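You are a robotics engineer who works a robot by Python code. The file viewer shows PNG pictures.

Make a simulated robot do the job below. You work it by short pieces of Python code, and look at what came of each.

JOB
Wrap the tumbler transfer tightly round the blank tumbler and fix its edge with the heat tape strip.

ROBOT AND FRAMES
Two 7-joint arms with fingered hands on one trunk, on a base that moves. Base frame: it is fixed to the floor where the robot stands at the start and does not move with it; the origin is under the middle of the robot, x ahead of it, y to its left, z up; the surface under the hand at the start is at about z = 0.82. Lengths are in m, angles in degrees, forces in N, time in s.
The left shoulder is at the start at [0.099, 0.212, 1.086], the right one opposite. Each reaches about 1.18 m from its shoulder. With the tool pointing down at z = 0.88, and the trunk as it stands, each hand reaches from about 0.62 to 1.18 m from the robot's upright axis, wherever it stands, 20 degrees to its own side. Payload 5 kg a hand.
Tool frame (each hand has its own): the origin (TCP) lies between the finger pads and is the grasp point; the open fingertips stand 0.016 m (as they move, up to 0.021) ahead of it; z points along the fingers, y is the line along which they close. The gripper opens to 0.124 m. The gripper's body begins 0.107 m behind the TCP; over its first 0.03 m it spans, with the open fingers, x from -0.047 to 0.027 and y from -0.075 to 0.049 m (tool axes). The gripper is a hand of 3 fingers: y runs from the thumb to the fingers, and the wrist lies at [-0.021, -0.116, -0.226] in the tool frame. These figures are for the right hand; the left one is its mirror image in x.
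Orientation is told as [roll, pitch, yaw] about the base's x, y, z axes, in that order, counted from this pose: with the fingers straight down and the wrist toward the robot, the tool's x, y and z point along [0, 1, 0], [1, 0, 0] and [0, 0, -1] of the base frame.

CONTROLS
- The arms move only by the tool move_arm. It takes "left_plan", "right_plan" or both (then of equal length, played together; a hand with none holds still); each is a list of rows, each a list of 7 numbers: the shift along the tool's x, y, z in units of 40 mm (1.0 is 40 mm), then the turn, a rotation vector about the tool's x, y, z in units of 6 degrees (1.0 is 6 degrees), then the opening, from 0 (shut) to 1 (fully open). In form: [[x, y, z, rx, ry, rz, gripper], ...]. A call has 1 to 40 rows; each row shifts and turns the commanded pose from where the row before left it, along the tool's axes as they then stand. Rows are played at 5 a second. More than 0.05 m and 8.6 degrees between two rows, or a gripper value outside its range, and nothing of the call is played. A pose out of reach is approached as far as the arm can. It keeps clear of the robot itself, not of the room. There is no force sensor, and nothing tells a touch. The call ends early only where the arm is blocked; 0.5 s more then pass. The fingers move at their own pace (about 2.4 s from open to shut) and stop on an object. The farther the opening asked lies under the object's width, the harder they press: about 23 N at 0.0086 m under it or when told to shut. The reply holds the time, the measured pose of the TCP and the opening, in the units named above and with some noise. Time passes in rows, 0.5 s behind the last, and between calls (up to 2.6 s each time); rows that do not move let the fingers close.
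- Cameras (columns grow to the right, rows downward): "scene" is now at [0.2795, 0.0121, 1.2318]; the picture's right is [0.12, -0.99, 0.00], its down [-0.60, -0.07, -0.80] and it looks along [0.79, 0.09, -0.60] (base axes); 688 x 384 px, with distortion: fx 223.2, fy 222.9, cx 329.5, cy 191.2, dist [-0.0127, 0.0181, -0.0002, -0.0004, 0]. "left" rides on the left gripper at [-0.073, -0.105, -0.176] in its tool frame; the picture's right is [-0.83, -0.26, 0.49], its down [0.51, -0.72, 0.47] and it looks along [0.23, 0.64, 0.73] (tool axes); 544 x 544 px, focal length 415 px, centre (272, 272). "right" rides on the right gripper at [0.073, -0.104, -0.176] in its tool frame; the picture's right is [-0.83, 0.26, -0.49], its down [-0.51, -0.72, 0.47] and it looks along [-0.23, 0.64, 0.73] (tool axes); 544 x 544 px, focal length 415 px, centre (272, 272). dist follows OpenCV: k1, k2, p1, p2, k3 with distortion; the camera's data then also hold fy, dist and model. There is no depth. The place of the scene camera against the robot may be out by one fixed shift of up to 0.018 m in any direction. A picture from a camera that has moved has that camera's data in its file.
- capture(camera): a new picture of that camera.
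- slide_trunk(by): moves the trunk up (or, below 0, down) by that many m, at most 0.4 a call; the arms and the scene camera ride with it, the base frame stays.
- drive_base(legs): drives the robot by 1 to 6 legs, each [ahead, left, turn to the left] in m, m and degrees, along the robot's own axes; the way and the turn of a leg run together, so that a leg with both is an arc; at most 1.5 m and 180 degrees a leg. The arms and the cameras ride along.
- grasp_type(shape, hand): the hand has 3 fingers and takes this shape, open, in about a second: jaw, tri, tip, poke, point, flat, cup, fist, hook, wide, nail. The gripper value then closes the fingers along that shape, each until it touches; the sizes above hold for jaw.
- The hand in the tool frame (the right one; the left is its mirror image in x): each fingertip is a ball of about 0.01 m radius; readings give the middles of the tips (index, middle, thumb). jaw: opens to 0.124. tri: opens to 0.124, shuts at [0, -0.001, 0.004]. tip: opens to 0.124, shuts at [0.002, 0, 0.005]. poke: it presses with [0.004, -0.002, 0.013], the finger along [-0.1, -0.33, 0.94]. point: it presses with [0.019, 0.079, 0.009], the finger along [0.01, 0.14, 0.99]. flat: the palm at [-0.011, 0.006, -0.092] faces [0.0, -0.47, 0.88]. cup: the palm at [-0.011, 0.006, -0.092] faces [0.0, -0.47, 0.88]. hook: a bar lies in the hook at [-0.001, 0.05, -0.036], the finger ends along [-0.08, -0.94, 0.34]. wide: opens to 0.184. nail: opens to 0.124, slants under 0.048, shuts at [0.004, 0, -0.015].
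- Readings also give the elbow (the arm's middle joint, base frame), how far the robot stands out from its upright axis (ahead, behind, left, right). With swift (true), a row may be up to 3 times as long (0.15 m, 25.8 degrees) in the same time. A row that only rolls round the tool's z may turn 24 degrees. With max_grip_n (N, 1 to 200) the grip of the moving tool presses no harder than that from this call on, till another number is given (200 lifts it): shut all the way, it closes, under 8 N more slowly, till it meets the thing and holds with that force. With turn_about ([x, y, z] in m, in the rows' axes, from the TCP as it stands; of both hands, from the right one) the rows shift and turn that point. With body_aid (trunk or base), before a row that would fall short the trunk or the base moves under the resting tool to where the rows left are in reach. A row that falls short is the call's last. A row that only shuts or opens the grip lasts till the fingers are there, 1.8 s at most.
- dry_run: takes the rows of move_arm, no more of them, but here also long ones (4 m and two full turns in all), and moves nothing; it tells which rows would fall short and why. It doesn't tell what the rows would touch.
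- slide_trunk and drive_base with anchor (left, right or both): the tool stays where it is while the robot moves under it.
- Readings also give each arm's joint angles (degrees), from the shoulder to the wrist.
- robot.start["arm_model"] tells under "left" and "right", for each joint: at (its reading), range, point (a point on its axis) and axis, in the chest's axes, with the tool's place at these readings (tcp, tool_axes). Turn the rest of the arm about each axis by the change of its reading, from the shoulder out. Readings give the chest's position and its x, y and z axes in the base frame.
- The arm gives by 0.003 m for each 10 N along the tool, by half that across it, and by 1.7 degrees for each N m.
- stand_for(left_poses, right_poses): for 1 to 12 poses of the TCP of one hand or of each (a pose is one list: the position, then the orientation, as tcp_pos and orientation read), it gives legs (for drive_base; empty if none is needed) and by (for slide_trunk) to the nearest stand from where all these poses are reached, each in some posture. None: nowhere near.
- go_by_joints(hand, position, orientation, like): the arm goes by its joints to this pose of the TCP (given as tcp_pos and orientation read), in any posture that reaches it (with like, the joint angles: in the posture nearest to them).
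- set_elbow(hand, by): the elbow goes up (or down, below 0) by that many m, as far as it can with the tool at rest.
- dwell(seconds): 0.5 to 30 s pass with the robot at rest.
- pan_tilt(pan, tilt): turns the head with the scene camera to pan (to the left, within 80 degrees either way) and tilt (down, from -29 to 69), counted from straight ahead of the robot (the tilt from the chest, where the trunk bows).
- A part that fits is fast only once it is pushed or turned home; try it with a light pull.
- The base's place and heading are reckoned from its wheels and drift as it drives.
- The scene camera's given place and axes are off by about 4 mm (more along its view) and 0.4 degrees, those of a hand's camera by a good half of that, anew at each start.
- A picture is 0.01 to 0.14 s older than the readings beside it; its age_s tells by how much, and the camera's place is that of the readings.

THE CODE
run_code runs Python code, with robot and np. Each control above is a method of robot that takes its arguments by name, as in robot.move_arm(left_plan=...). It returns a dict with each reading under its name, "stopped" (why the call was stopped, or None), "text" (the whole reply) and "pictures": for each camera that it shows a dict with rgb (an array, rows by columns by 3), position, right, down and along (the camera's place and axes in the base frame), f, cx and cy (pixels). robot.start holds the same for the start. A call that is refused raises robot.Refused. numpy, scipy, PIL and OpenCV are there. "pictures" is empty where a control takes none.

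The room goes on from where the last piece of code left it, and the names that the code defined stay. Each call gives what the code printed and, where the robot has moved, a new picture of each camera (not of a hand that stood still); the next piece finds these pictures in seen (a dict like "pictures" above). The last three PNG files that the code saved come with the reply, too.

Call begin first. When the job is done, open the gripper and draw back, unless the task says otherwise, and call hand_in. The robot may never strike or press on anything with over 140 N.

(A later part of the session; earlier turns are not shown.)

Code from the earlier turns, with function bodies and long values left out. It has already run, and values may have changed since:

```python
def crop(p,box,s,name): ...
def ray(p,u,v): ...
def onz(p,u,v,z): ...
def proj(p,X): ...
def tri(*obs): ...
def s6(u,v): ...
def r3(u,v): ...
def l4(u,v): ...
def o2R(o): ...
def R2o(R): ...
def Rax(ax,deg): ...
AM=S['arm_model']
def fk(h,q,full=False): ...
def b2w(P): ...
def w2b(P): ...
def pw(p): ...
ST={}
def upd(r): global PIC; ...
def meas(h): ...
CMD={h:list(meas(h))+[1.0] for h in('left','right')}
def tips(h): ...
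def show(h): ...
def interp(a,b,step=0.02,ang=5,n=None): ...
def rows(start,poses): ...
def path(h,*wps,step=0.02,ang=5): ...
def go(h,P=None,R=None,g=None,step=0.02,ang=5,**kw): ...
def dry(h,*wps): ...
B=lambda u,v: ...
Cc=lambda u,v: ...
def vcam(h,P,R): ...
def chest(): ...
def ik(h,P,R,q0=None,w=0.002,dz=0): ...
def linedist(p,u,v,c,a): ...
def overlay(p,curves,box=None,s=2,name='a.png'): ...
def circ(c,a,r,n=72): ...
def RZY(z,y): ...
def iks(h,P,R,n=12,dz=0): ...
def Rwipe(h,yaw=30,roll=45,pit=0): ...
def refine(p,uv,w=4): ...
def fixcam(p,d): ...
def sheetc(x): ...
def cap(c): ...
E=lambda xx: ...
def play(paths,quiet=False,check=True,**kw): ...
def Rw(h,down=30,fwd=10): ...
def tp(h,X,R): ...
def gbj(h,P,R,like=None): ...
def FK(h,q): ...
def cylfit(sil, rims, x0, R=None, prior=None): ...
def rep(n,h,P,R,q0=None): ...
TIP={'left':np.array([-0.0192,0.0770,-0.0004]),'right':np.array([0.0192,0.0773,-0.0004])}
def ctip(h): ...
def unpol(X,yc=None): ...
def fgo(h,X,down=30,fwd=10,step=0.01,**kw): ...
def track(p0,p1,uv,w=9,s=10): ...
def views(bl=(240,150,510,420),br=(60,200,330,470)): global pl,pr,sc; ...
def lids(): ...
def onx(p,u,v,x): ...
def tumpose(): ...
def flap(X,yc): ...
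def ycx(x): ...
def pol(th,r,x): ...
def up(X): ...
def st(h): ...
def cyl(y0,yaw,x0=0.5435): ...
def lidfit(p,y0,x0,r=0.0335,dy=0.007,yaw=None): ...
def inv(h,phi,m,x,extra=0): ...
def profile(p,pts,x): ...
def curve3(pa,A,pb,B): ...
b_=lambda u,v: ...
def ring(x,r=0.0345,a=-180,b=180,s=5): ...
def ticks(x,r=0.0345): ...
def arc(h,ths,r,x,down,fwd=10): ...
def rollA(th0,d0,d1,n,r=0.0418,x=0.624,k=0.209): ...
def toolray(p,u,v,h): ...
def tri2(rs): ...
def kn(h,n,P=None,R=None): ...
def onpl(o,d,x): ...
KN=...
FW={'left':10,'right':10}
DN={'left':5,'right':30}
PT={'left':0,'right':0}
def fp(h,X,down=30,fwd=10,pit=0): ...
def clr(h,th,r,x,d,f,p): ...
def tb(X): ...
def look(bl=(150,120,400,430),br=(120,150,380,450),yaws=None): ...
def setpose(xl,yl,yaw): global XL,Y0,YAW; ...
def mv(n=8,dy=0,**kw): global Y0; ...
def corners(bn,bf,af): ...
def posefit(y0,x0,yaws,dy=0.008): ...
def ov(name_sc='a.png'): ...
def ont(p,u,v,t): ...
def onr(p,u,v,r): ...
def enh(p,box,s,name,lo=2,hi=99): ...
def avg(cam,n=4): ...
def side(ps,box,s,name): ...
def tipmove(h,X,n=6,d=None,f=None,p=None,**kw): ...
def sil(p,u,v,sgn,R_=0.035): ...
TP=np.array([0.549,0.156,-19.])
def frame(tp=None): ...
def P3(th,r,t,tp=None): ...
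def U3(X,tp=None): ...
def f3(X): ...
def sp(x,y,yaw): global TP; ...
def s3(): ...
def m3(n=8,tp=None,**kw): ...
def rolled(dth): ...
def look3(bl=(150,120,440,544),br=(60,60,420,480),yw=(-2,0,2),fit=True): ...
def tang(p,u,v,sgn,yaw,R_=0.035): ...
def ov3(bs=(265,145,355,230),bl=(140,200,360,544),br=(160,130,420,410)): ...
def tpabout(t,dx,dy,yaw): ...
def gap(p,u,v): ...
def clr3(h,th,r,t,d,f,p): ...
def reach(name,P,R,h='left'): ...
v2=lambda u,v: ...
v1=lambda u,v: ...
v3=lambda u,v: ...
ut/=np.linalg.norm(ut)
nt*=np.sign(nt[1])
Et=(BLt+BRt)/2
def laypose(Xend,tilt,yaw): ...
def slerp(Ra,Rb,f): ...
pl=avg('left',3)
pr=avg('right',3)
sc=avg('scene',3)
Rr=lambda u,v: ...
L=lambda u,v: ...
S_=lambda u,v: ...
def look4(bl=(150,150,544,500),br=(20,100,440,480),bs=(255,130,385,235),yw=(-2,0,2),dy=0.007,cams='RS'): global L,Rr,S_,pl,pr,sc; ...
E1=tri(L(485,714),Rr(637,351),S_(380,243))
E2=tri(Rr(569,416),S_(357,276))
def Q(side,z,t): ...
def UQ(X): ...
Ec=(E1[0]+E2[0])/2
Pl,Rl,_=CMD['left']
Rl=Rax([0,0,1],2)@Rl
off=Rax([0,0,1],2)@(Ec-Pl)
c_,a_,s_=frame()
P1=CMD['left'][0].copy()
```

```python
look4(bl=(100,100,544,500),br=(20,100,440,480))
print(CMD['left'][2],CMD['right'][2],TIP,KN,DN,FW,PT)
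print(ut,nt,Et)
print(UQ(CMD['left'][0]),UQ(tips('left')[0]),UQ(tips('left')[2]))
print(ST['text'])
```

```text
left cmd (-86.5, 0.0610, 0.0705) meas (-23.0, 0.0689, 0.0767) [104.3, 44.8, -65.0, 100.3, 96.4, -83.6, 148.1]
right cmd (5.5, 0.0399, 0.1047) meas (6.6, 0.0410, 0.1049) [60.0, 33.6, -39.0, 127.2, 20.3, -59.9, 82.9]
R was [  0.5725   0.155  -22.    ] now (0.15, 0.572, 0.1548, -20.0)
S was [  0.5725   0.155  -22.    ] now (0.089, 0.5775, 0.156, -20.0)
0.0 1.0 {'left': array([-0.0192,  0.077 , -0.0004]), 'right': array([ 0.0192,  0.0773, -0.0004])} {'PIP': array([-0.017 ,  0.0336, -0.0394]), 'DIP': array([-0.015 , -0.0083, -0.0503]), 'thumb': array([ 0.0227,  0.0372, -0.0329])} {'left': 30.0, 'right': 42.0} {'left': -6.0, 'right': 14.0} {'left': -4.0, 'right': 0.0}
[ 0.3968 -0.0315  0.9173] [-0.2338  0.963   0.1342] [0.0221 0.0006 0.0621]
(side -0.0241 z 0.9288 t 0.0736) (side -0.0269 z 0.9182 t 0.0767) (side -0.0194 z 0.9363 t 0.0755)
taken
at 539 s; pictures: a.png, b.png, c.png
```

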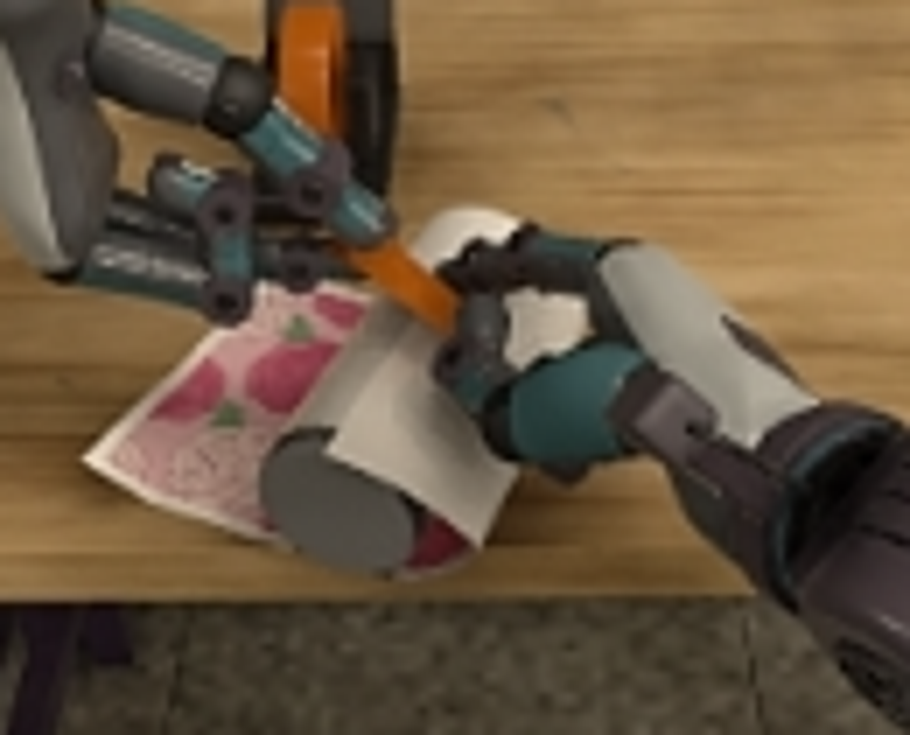

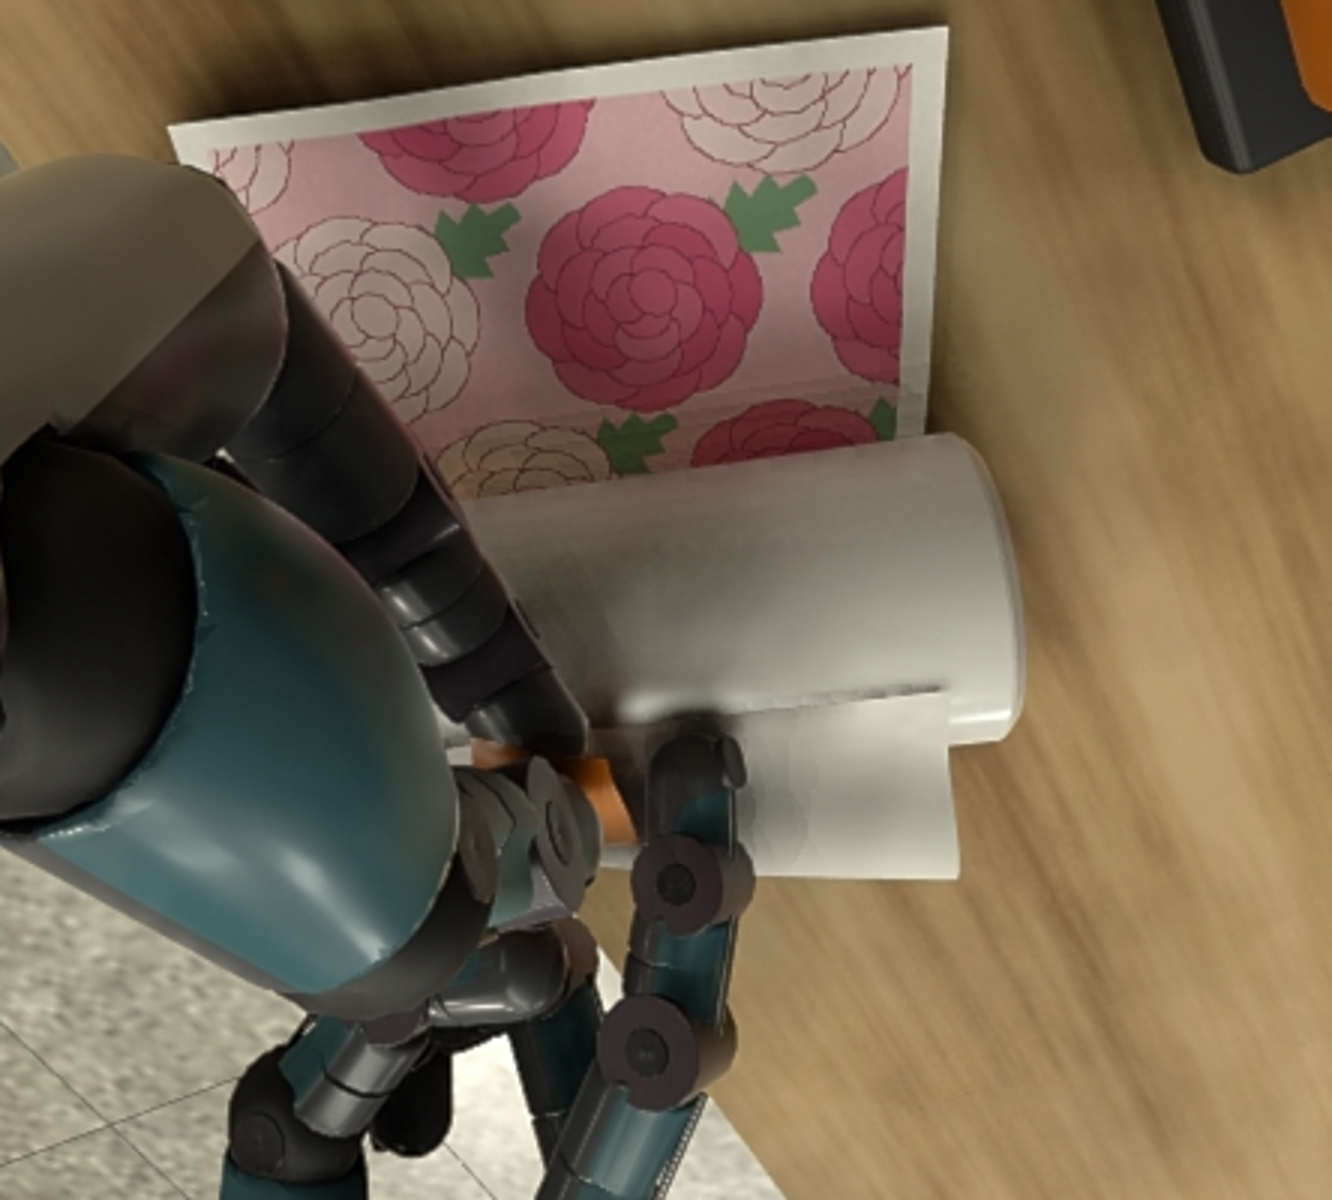

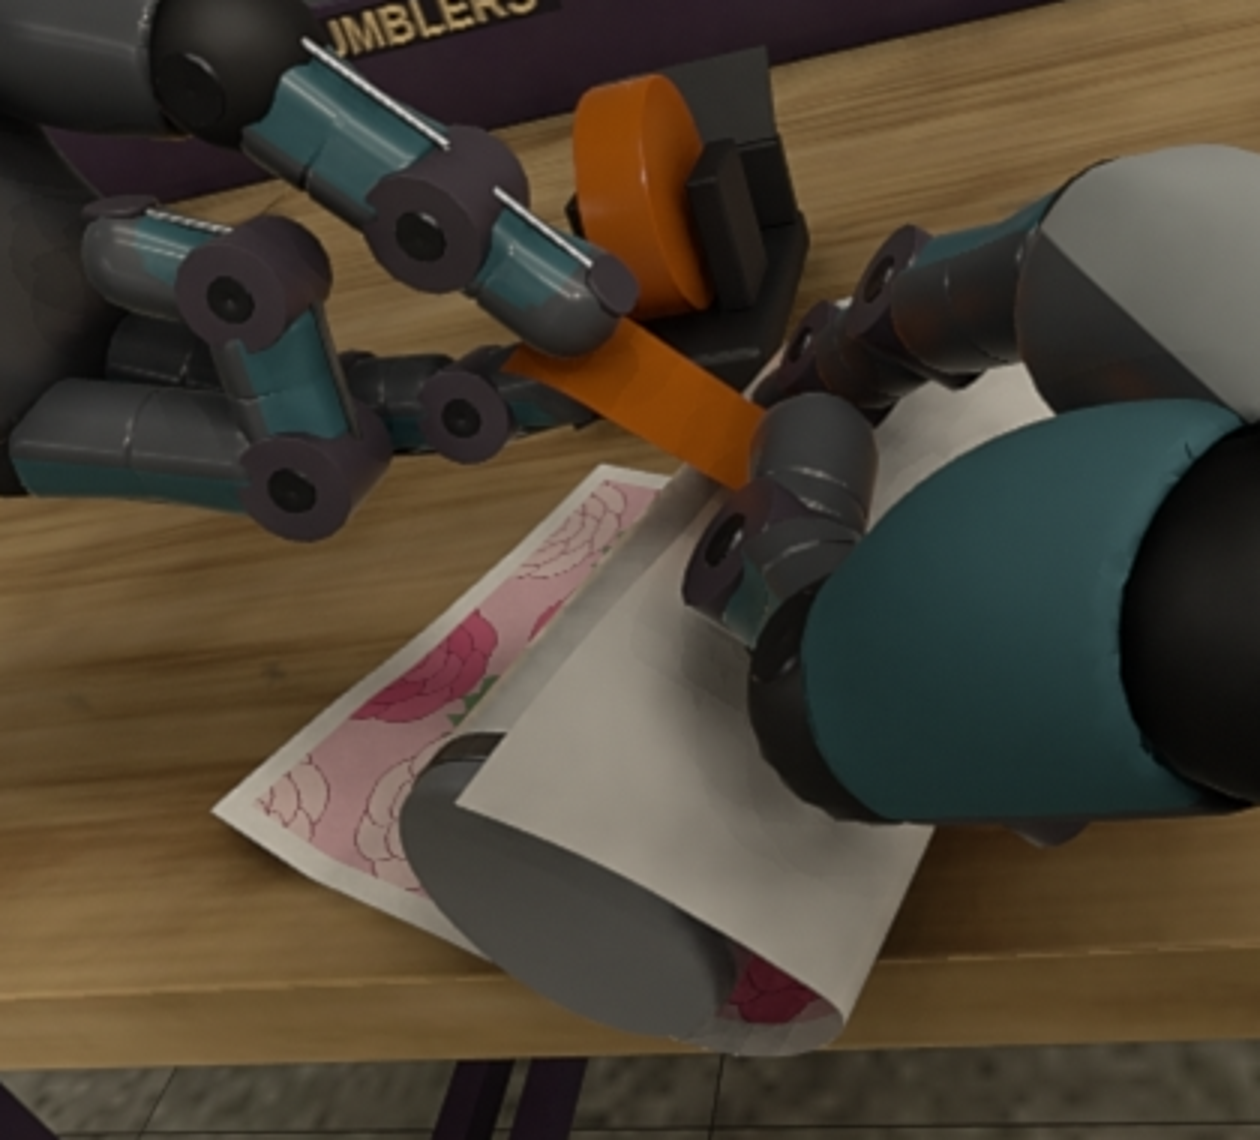

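```python
P,R,g=CMD['left'];c_,a_,s_=frame()
u=R@ut;print('tilt',np.degrees(np.arcsin(-u[2])),'yaw dev',np.degrees(np.arctan2(u@a_,u@s_)),'end',UQ(P+R@Et),f3(P+R@Et))
print(AM['left']['range'])
Xe=Q(0.026,0.893,0.078)
for tl in (30,20,12,6,0):
    w=laypose(Xe,tl,TP[2]);print(tl,UQ(w[0]),ik('left',w[0],w[1])[:3], 'idx',f3(w[0]+w[1]@np.array(ST['left_fingertips'][0])))
print(ST['left_fingertips'])
```

```text
tilt 19.999999999999982 yaw dev -1.0000000000000036 end (side 0.0364 z 0.9028 t 0.0760) (37.2, 0.0602, 0.0760)
[[-66.0, 170.0], [-23.0, 147.0], [-147.0, 147.0], [2.0, 144.0], [-164.0, 164.0], [-115.0, 115.0], [-172.0, 172.0]]
30 (side -0.0291 z 0.9291 t 0.0745) (array([108.,  44., -68., 103.,  90., -87., 153.]), np.float64(0.0), np.float64(0.0)) idx (-27.1, 0.0726, 0.0777)
20 (side -0.0345 z 0.9190 t 0.0745) (array([103.,  46., -65., 100.,  96., -83., 148.]), np.float64(0.0), np.float64(0.0)) idx (-34.2, 0.0653, 0.0777)
12 (side -0.0375 z 0.9103 t 0.0745) (array([ 99.,  46., -62.,  98., 102., -79., 143.]), np.float64(0.0), np.float64(0.0)) idx (-40.4, 0.0591, 0.0777)
6 (side -0.0390 z 0.9036 t 0.0745) (array([ 96.,  47., -60.,  96., 106., -78., 140.]), np.float64(0.0), np.float64(0.0)) idx (-45.3, 0.0544, 0.0777)
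0 (side -0.0398 z 0.8967 t 0.0745) (array([ 93.,  47., -58.,  94., 111., -76., 136.]), np.float64(0.0), np.float64(0.0)) idx (-50.5, 0.0496, 0.0777)
[[-0.0047, 0.0091, 0.0039], [0.0128, -0.0028, -0.0712], [0.001, -0.0095, 0.0014]]
at 539 s; pictures: none, as the robot has not moved
```

```python
for t in (0.064,):
    for nm,x in [('R near start',Rr(505,370)),('R near mid',Rr(620,430)),('R near end',Rr(740,490)),('S near start',S_(350,262)),('S near end',S_(445,335))]:
        X=ont(*x,t);print(nm,X if isinstance(X,str) else UQ(X))
```

```text
R near start (side -0.0286 z 0.9264 t 0.0640)
R near mid (side -0.0055 z 0.9145 t 0.0640)
R near end (side 0.0176 z 0.9033 t 0.0640)
S near start (side -0.0199 z 0.9272 t 0.0640)
S near end (side 0.0190 z 0.9028 t 0.0640)
at 539 s; pictures: none, as the robot has not moved
```

```python
P0,Rl0,_=CMD['left']
def layp(side,z,t,tilt):
    w=laypose(np.zeros(3),tilt,TP[2]+1);return [Q(side,z,t),w[1],0.0]
w=layp(-0.0300,0.9045,0.0736,7);print(np.round(R2o(w[1]),1),R2o(Rl0).round(1),f3(w[0]+w[1]@np.array(ST['left_fingertips'][0])))
wm=layp(-0.0280,0.917,0.0736,14)
play({'left':path('left',wm,w,step=0.005,ang=3)},quiet=True)
look4(bl=(200,250,460,450),br=(120,150,360,400),cams='R')
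```

```text
[ 36.9  72.2 130. ] [ 10.8  63.4 103.7] (-37.3, 0.0493, 0.0768)
left cmd (-118.5, 0.0567, 0.0695) meas (-40.4, 0.0510, 0.0766) [96.8, 46.7, -60.9, 97.4, 104.1, -77.0, 142.7]
right cmd (5.5, 0.0399, 0.1047) meas (6.4, 0.0408, 0.1039) [60.0, 33.6, -39.0, 127.2, 20.2, -59.9, 82.9]
R was [  0.5725   0.155  -22.    ] now (0.139, 0.572, 0.1548, -20.0)
at 541 s; pictures: scene, left, a.png, b.png, c.png
```

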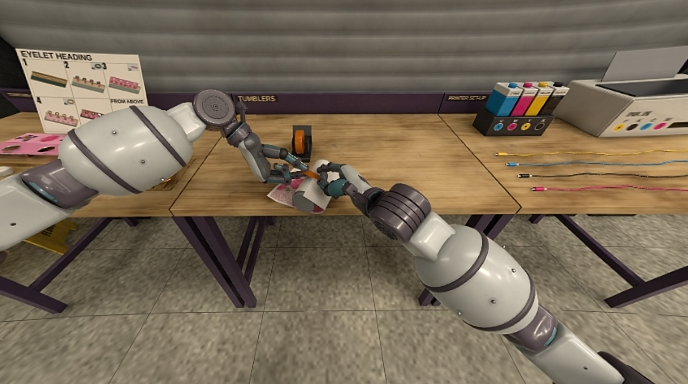

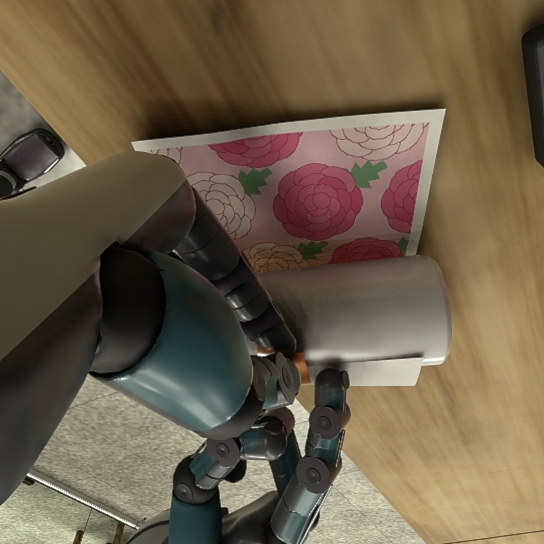

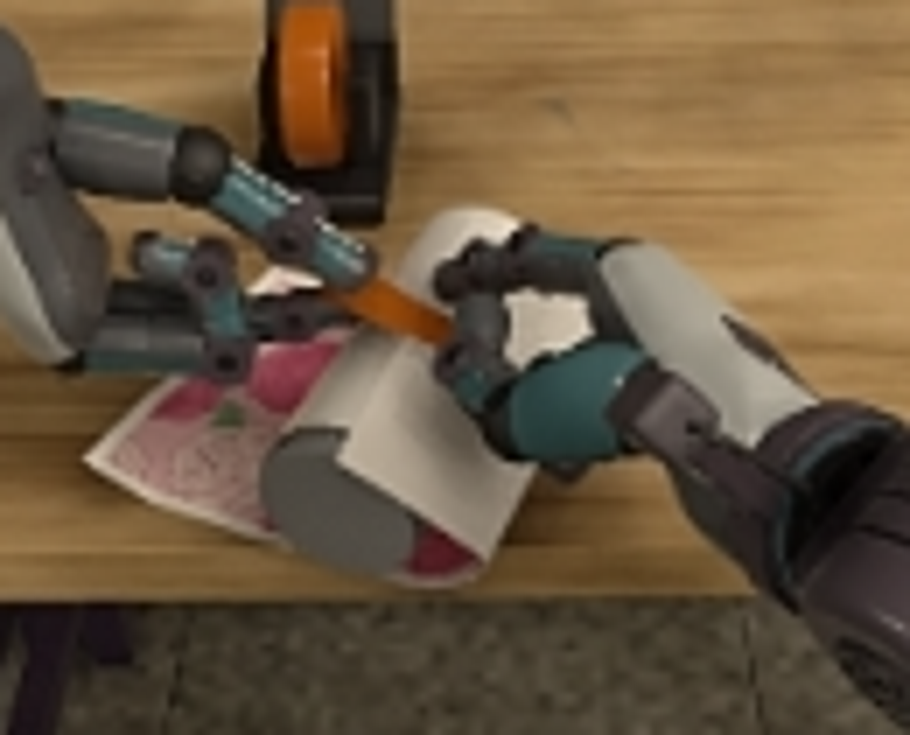

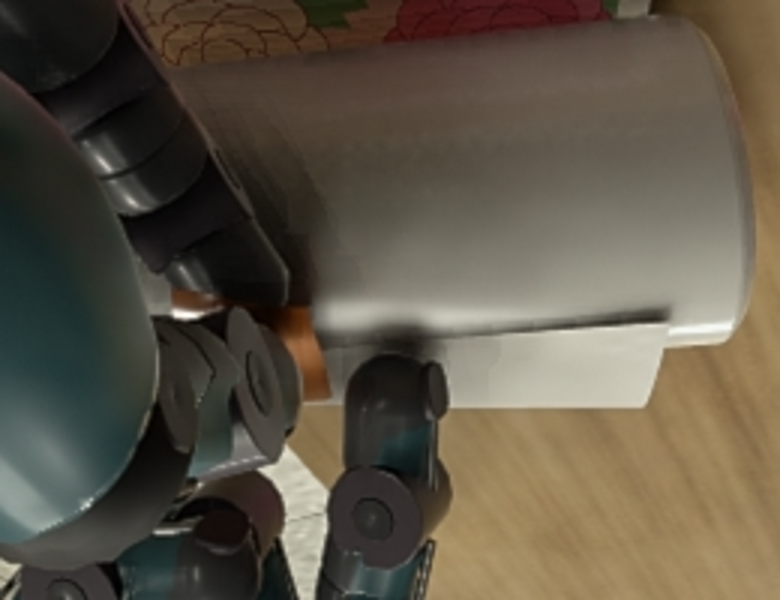

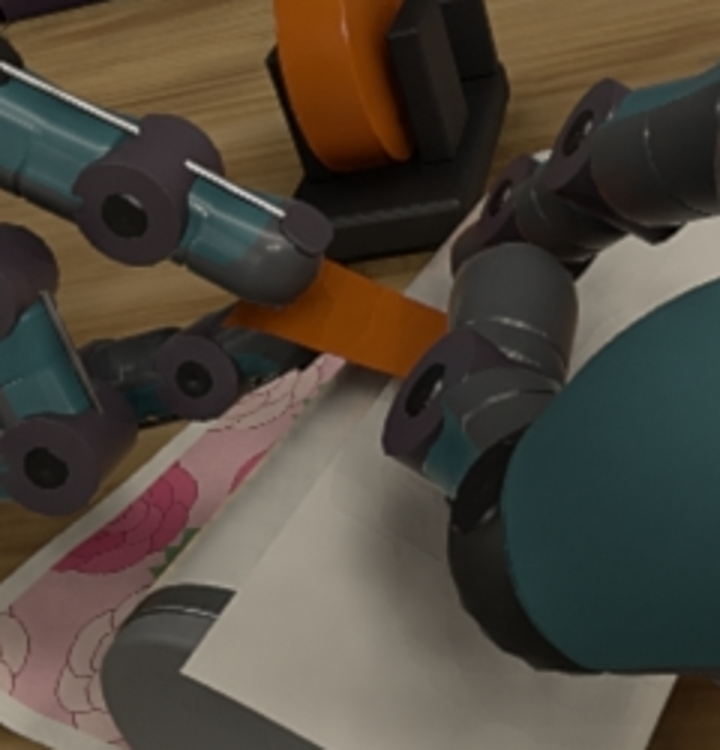

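```python
m3(3,right=(6.0,0.0475,0.105))
look4(bl=(200,250,460,450),br=(120,150,360,400),cams='R')
```

```text
left cmd (-118.5, 0.0567, 0.0695) meas (-40.5, 0.0508, 0.0769) [96.8, 46.7, -60.9, 97.4, 104.1, -77.0, 142.7]
right cmd (6.0, 0.0475, 0.1050) meas (7.4, 0.0471, 0.1044) [60.7, 33.7, -38.7, 127.4, 21.3, -60.9, 82.9]
R was [  0.5725   0.155  -22.    ] now (0.128, 0.574, 0.1536, -20.0)
at 542 s; pictures: scene, right, a.png, b.png, c.png
```

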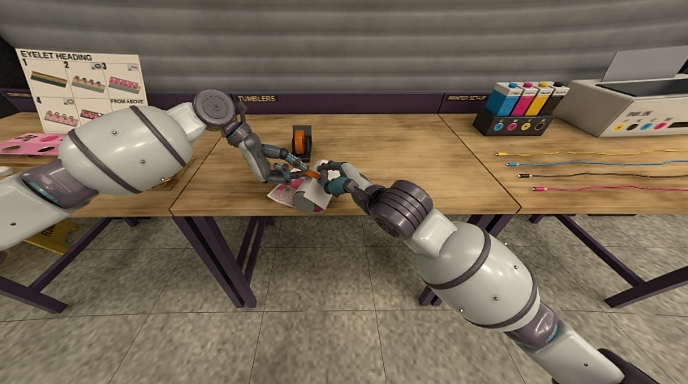

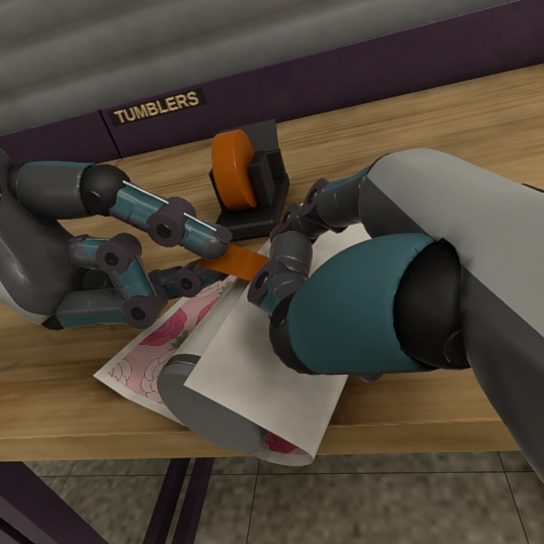

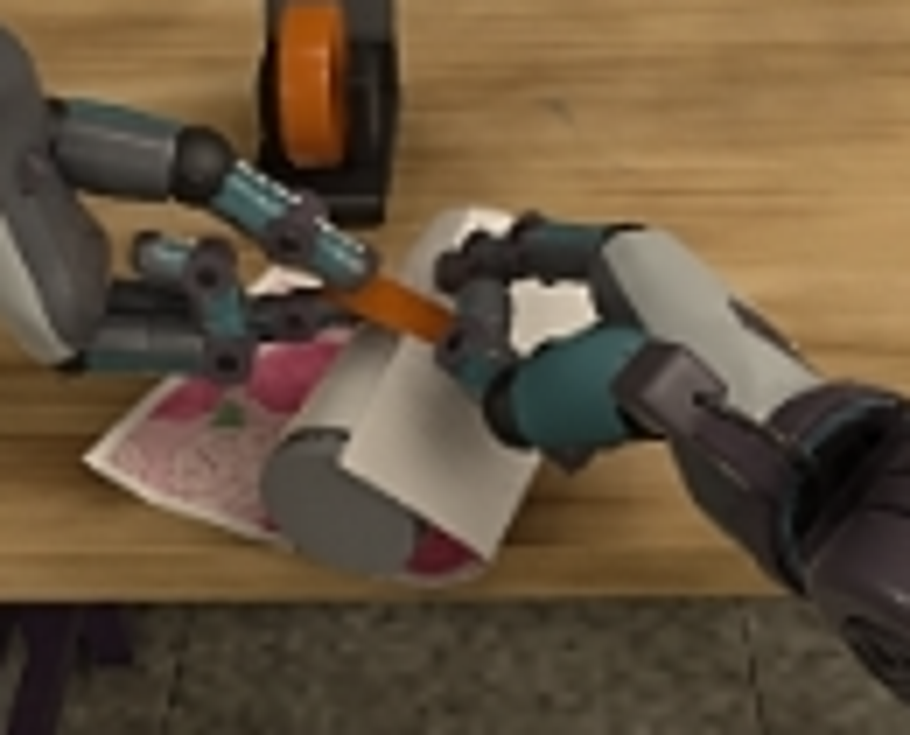

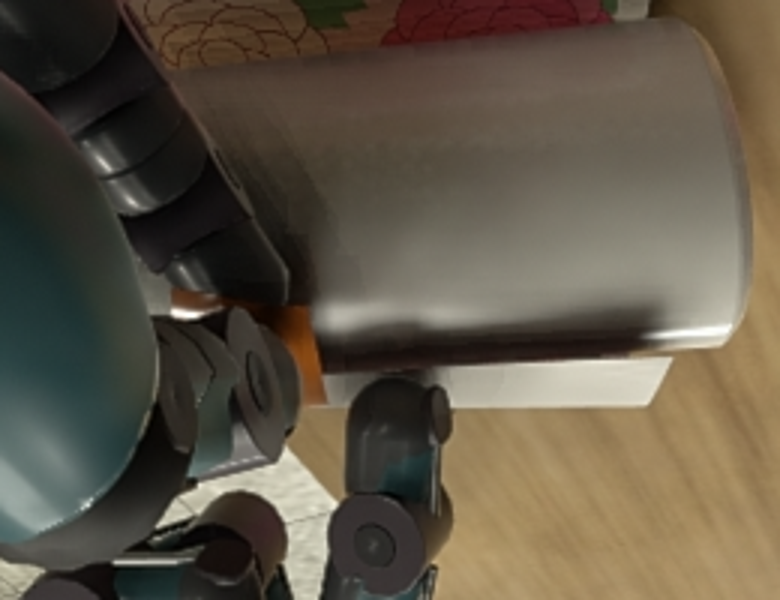

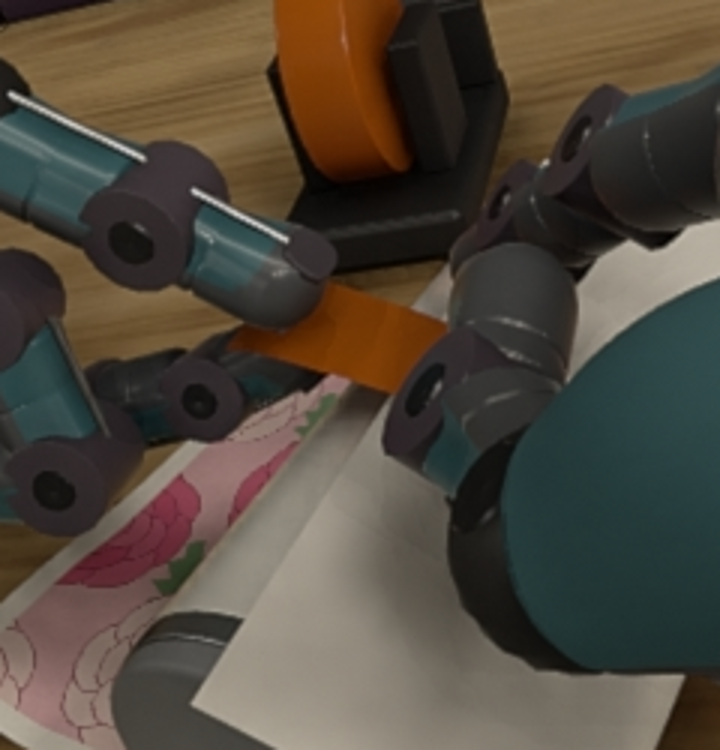

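```python
m3(4,right=(14.0,0.060,0.105))
look4(bl=(200,250,460,450),br=(120,150,360,400),cams='R')
```

```text
left cmd (-118.5, 0.0567, 0.0695) meas (-40.5, 0.0507, 0.0768) [96.8, 46.7, -60.9, 97.4, 104.1, -77.0, 142.6]
right cmd (14.0, 0.0600, 0.1050) meas (14.5, 0.0600, 0.1052) [61.0, 34.7, -37.7, 128.6, 22.9, -61.6, 82.8]
R was [  0.5725   0.155  -22.    ] now (0.131, 0.5725, 0.1532, -20.0)
at 543 s; pictures: scene, right, a.png, b.png, c.png
```

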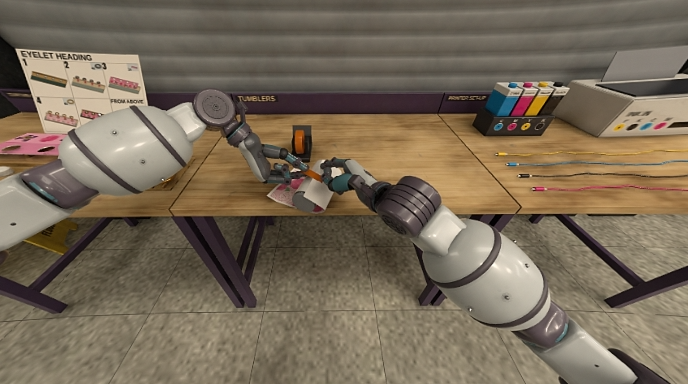

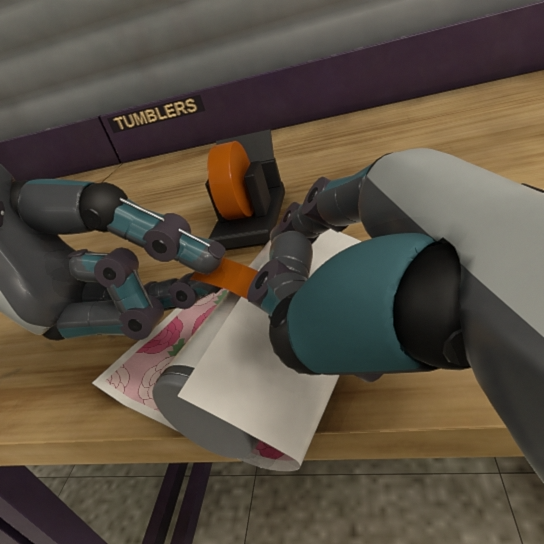

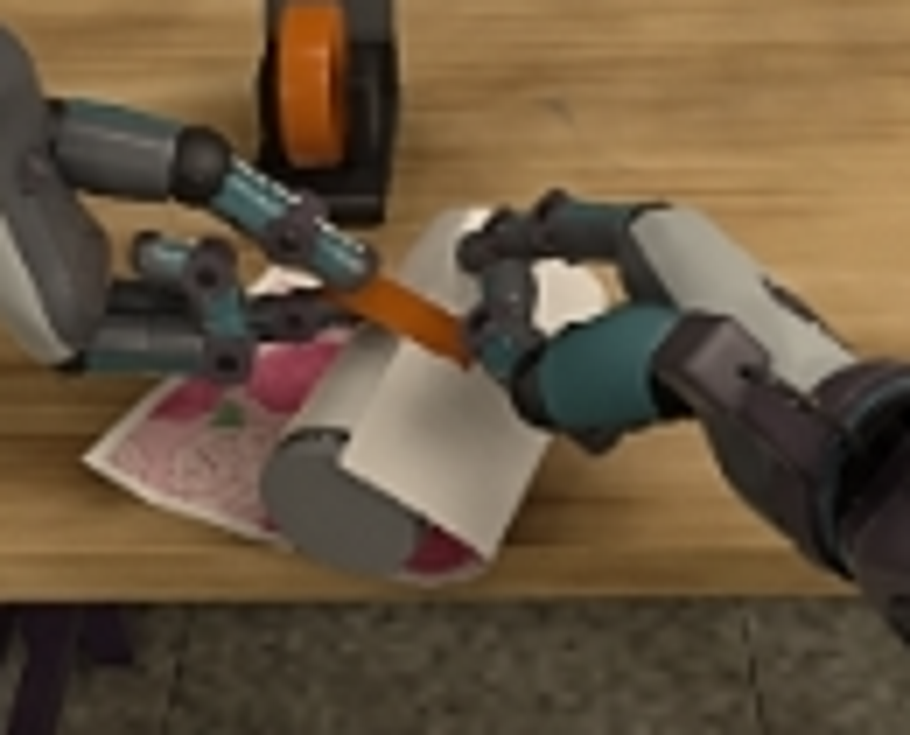

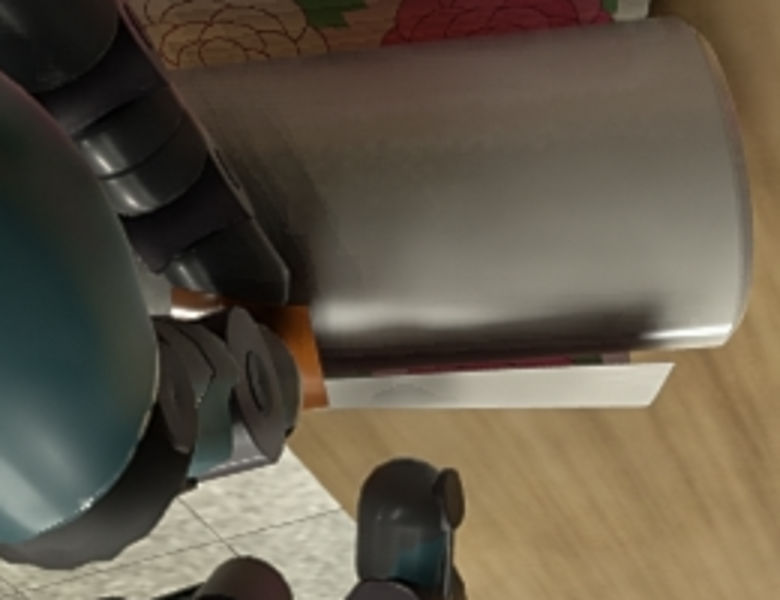

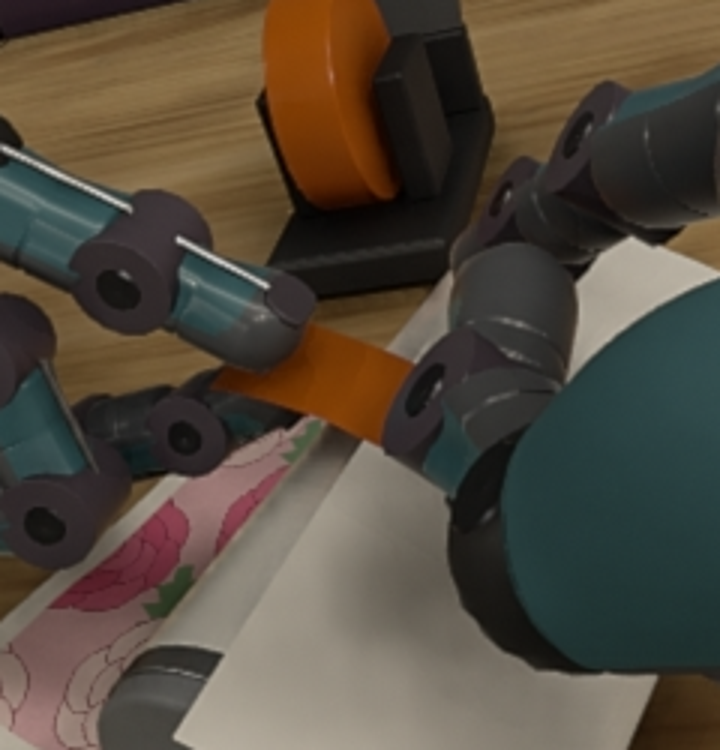

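```python
m3(6,right=(50.0,0.090,0.095))
look4(bl=(200,250,460,450),br=(60,200,360,500),cams='RS')
```

```text
left cmd (-118.5, 0.0567, 0.0695) meas (-40.1, 0.0509, 0.0768) [96.8, 46.7, -60.9, 97.4, 104.1, -77.0, 142.6]
right cmd (50.0, 0.0900, 0.0950) meas (49.9, 0.0899, 0.0934) [56.8, 42.0, -34.4, 133.2, 25.7, -58.5, 83.9]
R was [  0.5725   0.155  -22.    ] now (0.14, 0.573, 0.1556, -20.0)
S was [  0.5725   0.155  -22.    ] now (0.063, 0.5755, 0.1552, -20.0)
at 545 s; pictures: scene, right, a.png, b.png, c.png
```

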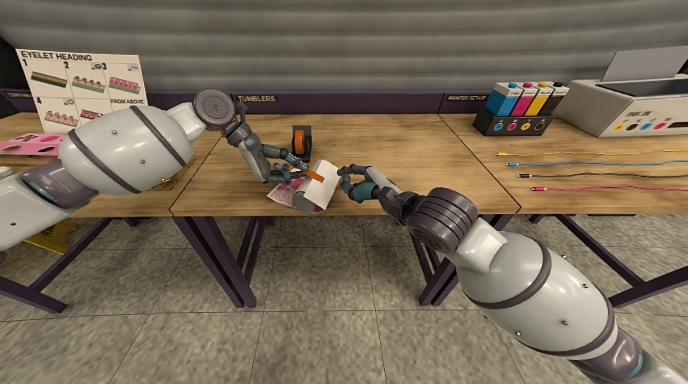

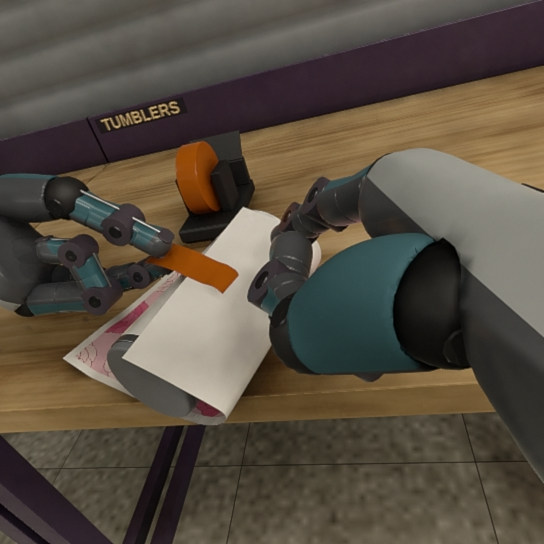

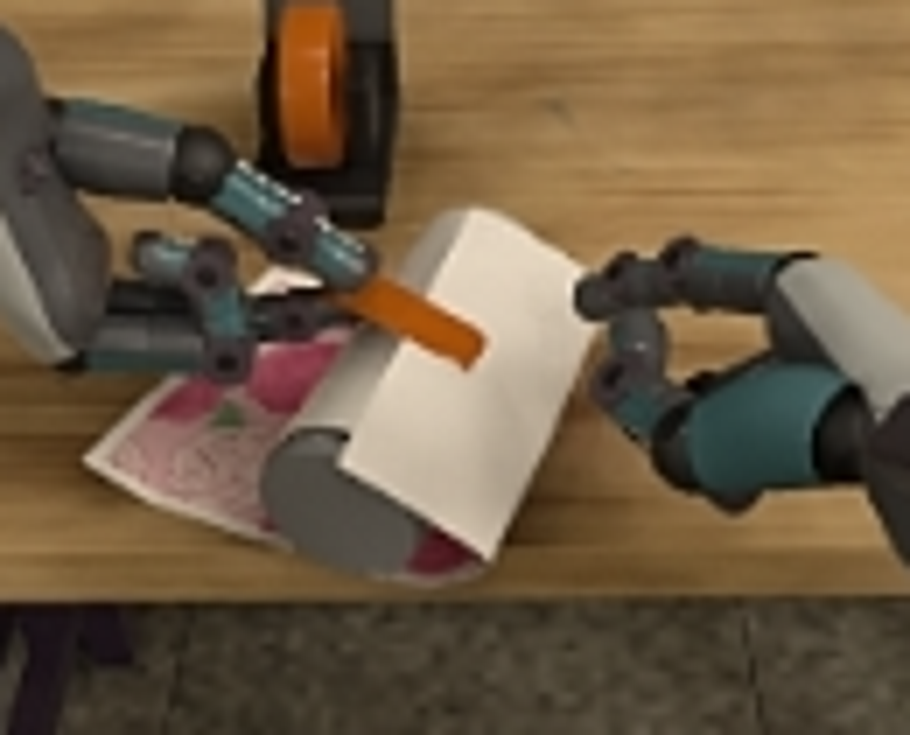

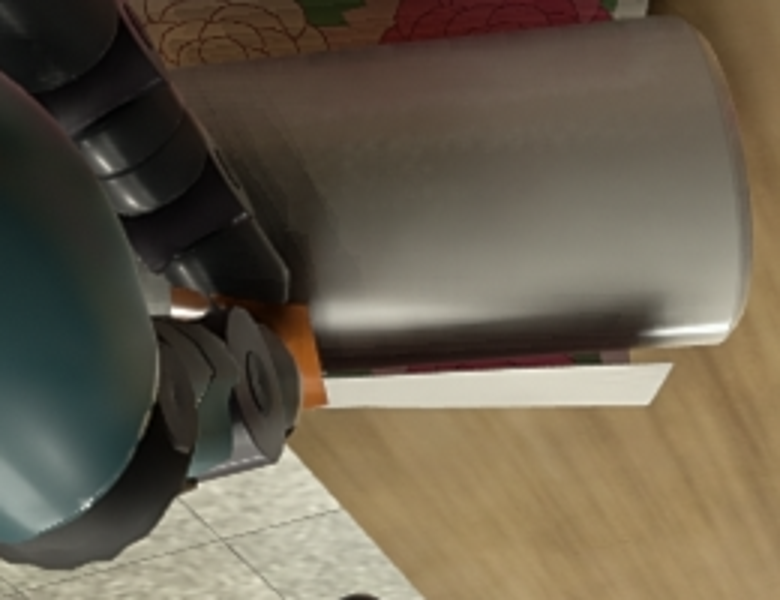

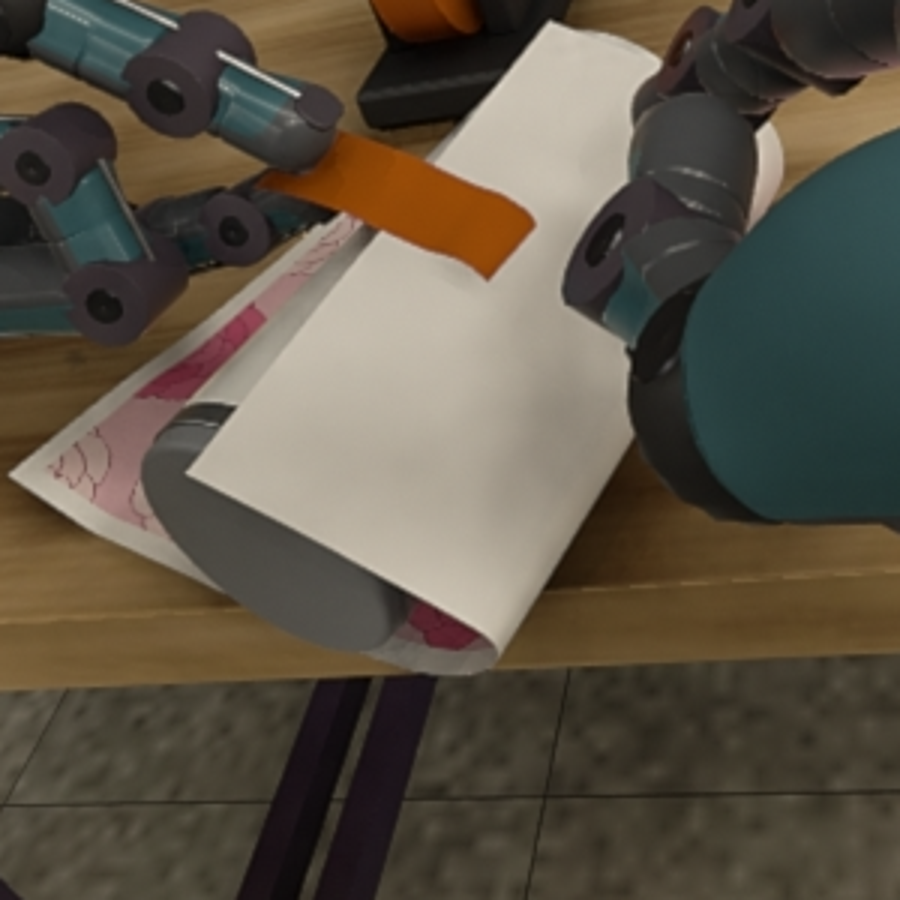

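```python
for nm,obs in [('tape end near',[Rr(487,280),S_(468,370)]),('tape end far',[Rr(537,225),S_(487,340)]),('B near',[Rr(186,472),S_(338,465)]),('B far',[Rr(552,20),S_(472,208),L(672,363)]),('B far RL',[Rr(552,20),L(672,363)]),('tape start near',[Rr(256,183),L(172,290)]),('A near',[Rr(10,475),S_(83,460)])]:
    X,e=tri(*obs);print(nm,UQ(X),f3(X),e,X.round(3))
for u,v in [(256,183),(320,207),(380,230),(420,245),(455,257),(470,267),(487,280)]:
    print((u,v),UQ(ont(*Rr(u,v),0.066)))
crop(pr,(130,220,260,310),8,'a.png')
```

```text
tape end near (side 0.0268 z 0.8836 t 0.0671) (42.9, 0.0394, 0.0671) [0.0015, 0.0015] [0.625 0.105 0.884]
tape end far (side 0.0256 z 0.8819 t 0.0895) (43.4, 0.0373, 0.0895) [0.0013, 0.0013] [0.646 0.098 0.882]
B near (side 0.0067 z 0.8909 t -0.0063) (10.6, 0.0367, -0.0063) [0.0005, 0.0005] [0.564 0.151 0.891]
B far (side -0.0075 z 0.8984 t 0.1567) (-9.8, 0.0443, 0.1567) [0.0008, 0.0014, 0.0021] [0.721 0.103 0.898]
B far RL (side -0.0070 z 0.8988 t 0.1571) (-9.1, 0.0446, 0.1571) [0.0014, 0.0014] [0.721 0.103 0.899]
tape start near (side -0.0392 z 0.9020 t 0.0682) (-39.7, 0.0613, 0.0682) [0.0009, 0.0009] [0.65  0.166 0.902]
A near (side -0.1228 z 0.8359 t 0.0073) (-98.8, 0.1242, 0.0073) [0.001, 0.001] [0.625 0.266 0.836]
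(256, 183) (side -0.0374 z 0.9029 t 0.0660)
(320, 207) (side -0.0180 z 0.8979 t 0.0660)
(380, 230) (side -0.0007 z 0.8933 t 0.0660)
(420, 245) (side 0.0104 z 0.8904 t 0.0660)
(455, 257) (side 0.0201 z 0.8883 t 0.0660)
(470, 267) (side 0.0235 z 0.8859 t 0.0660)
(487, 280) (side 0.0271 z 0.8826 t 0.0660)
at 545 s; pictures: a.png
```

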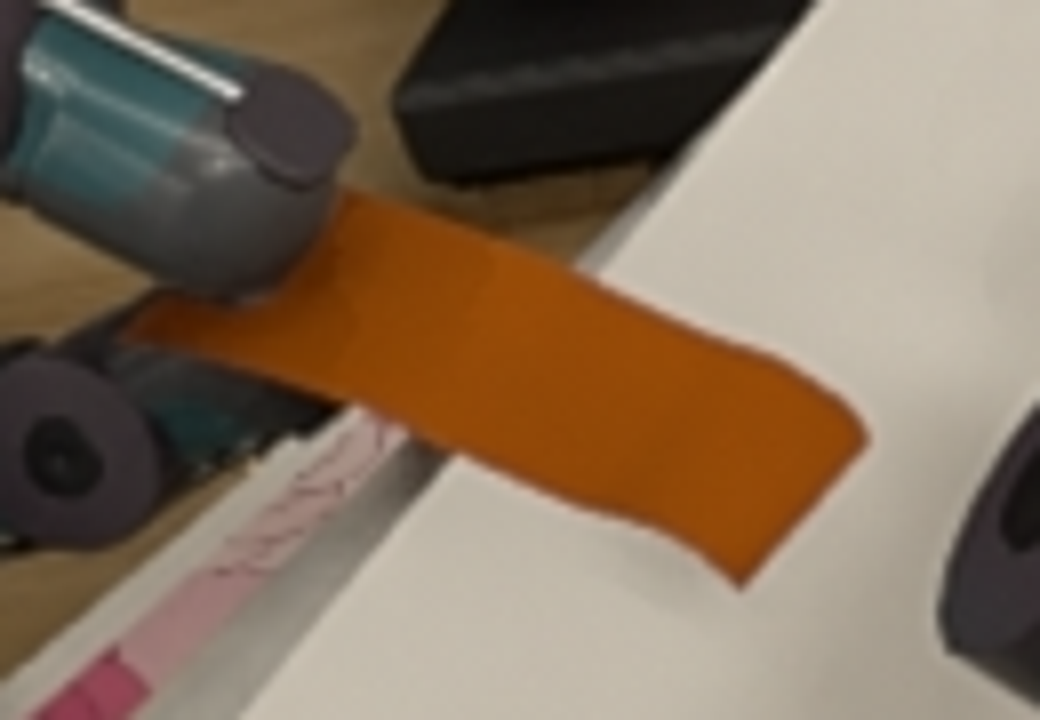

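```python
sp(0.574,0.1555,-20.5)
print(UQ(tips('left')[0]),UQ(tips('left')[2]))
m3(6,right=(20.0,0.058,0.078))
m3(4,right=(13.0,0.0405,0.078))
look4(bl=(200,250,460,450),br=(60,200,360,500),cams='R')
```

```text
(side -0.0297 z 0.8937 t 0.0765) (side -0.0267 z 0.9126 t 0.0757)
left cmd (-119.9, 0.0542, 0.0696) meas (-37.6, 0.0489, 0.0764) [96.8, 46.7, -60.9, 97.4, 104.1, -77.0, 142.6]
right cmd (13.0, 0.0405, 0.0780) meas (12.1, 0.0430, 0.0786) [58.5, 33.4, -39.5, 130.2, 18.2, -62.0, 84.2]
R was [  0.574    0.1555 -20.5   ] now (0.156, 0.5745, 0.1549, -20.5)
at 548 s; pictures: scene, right, a.png, b.png, c.png
```

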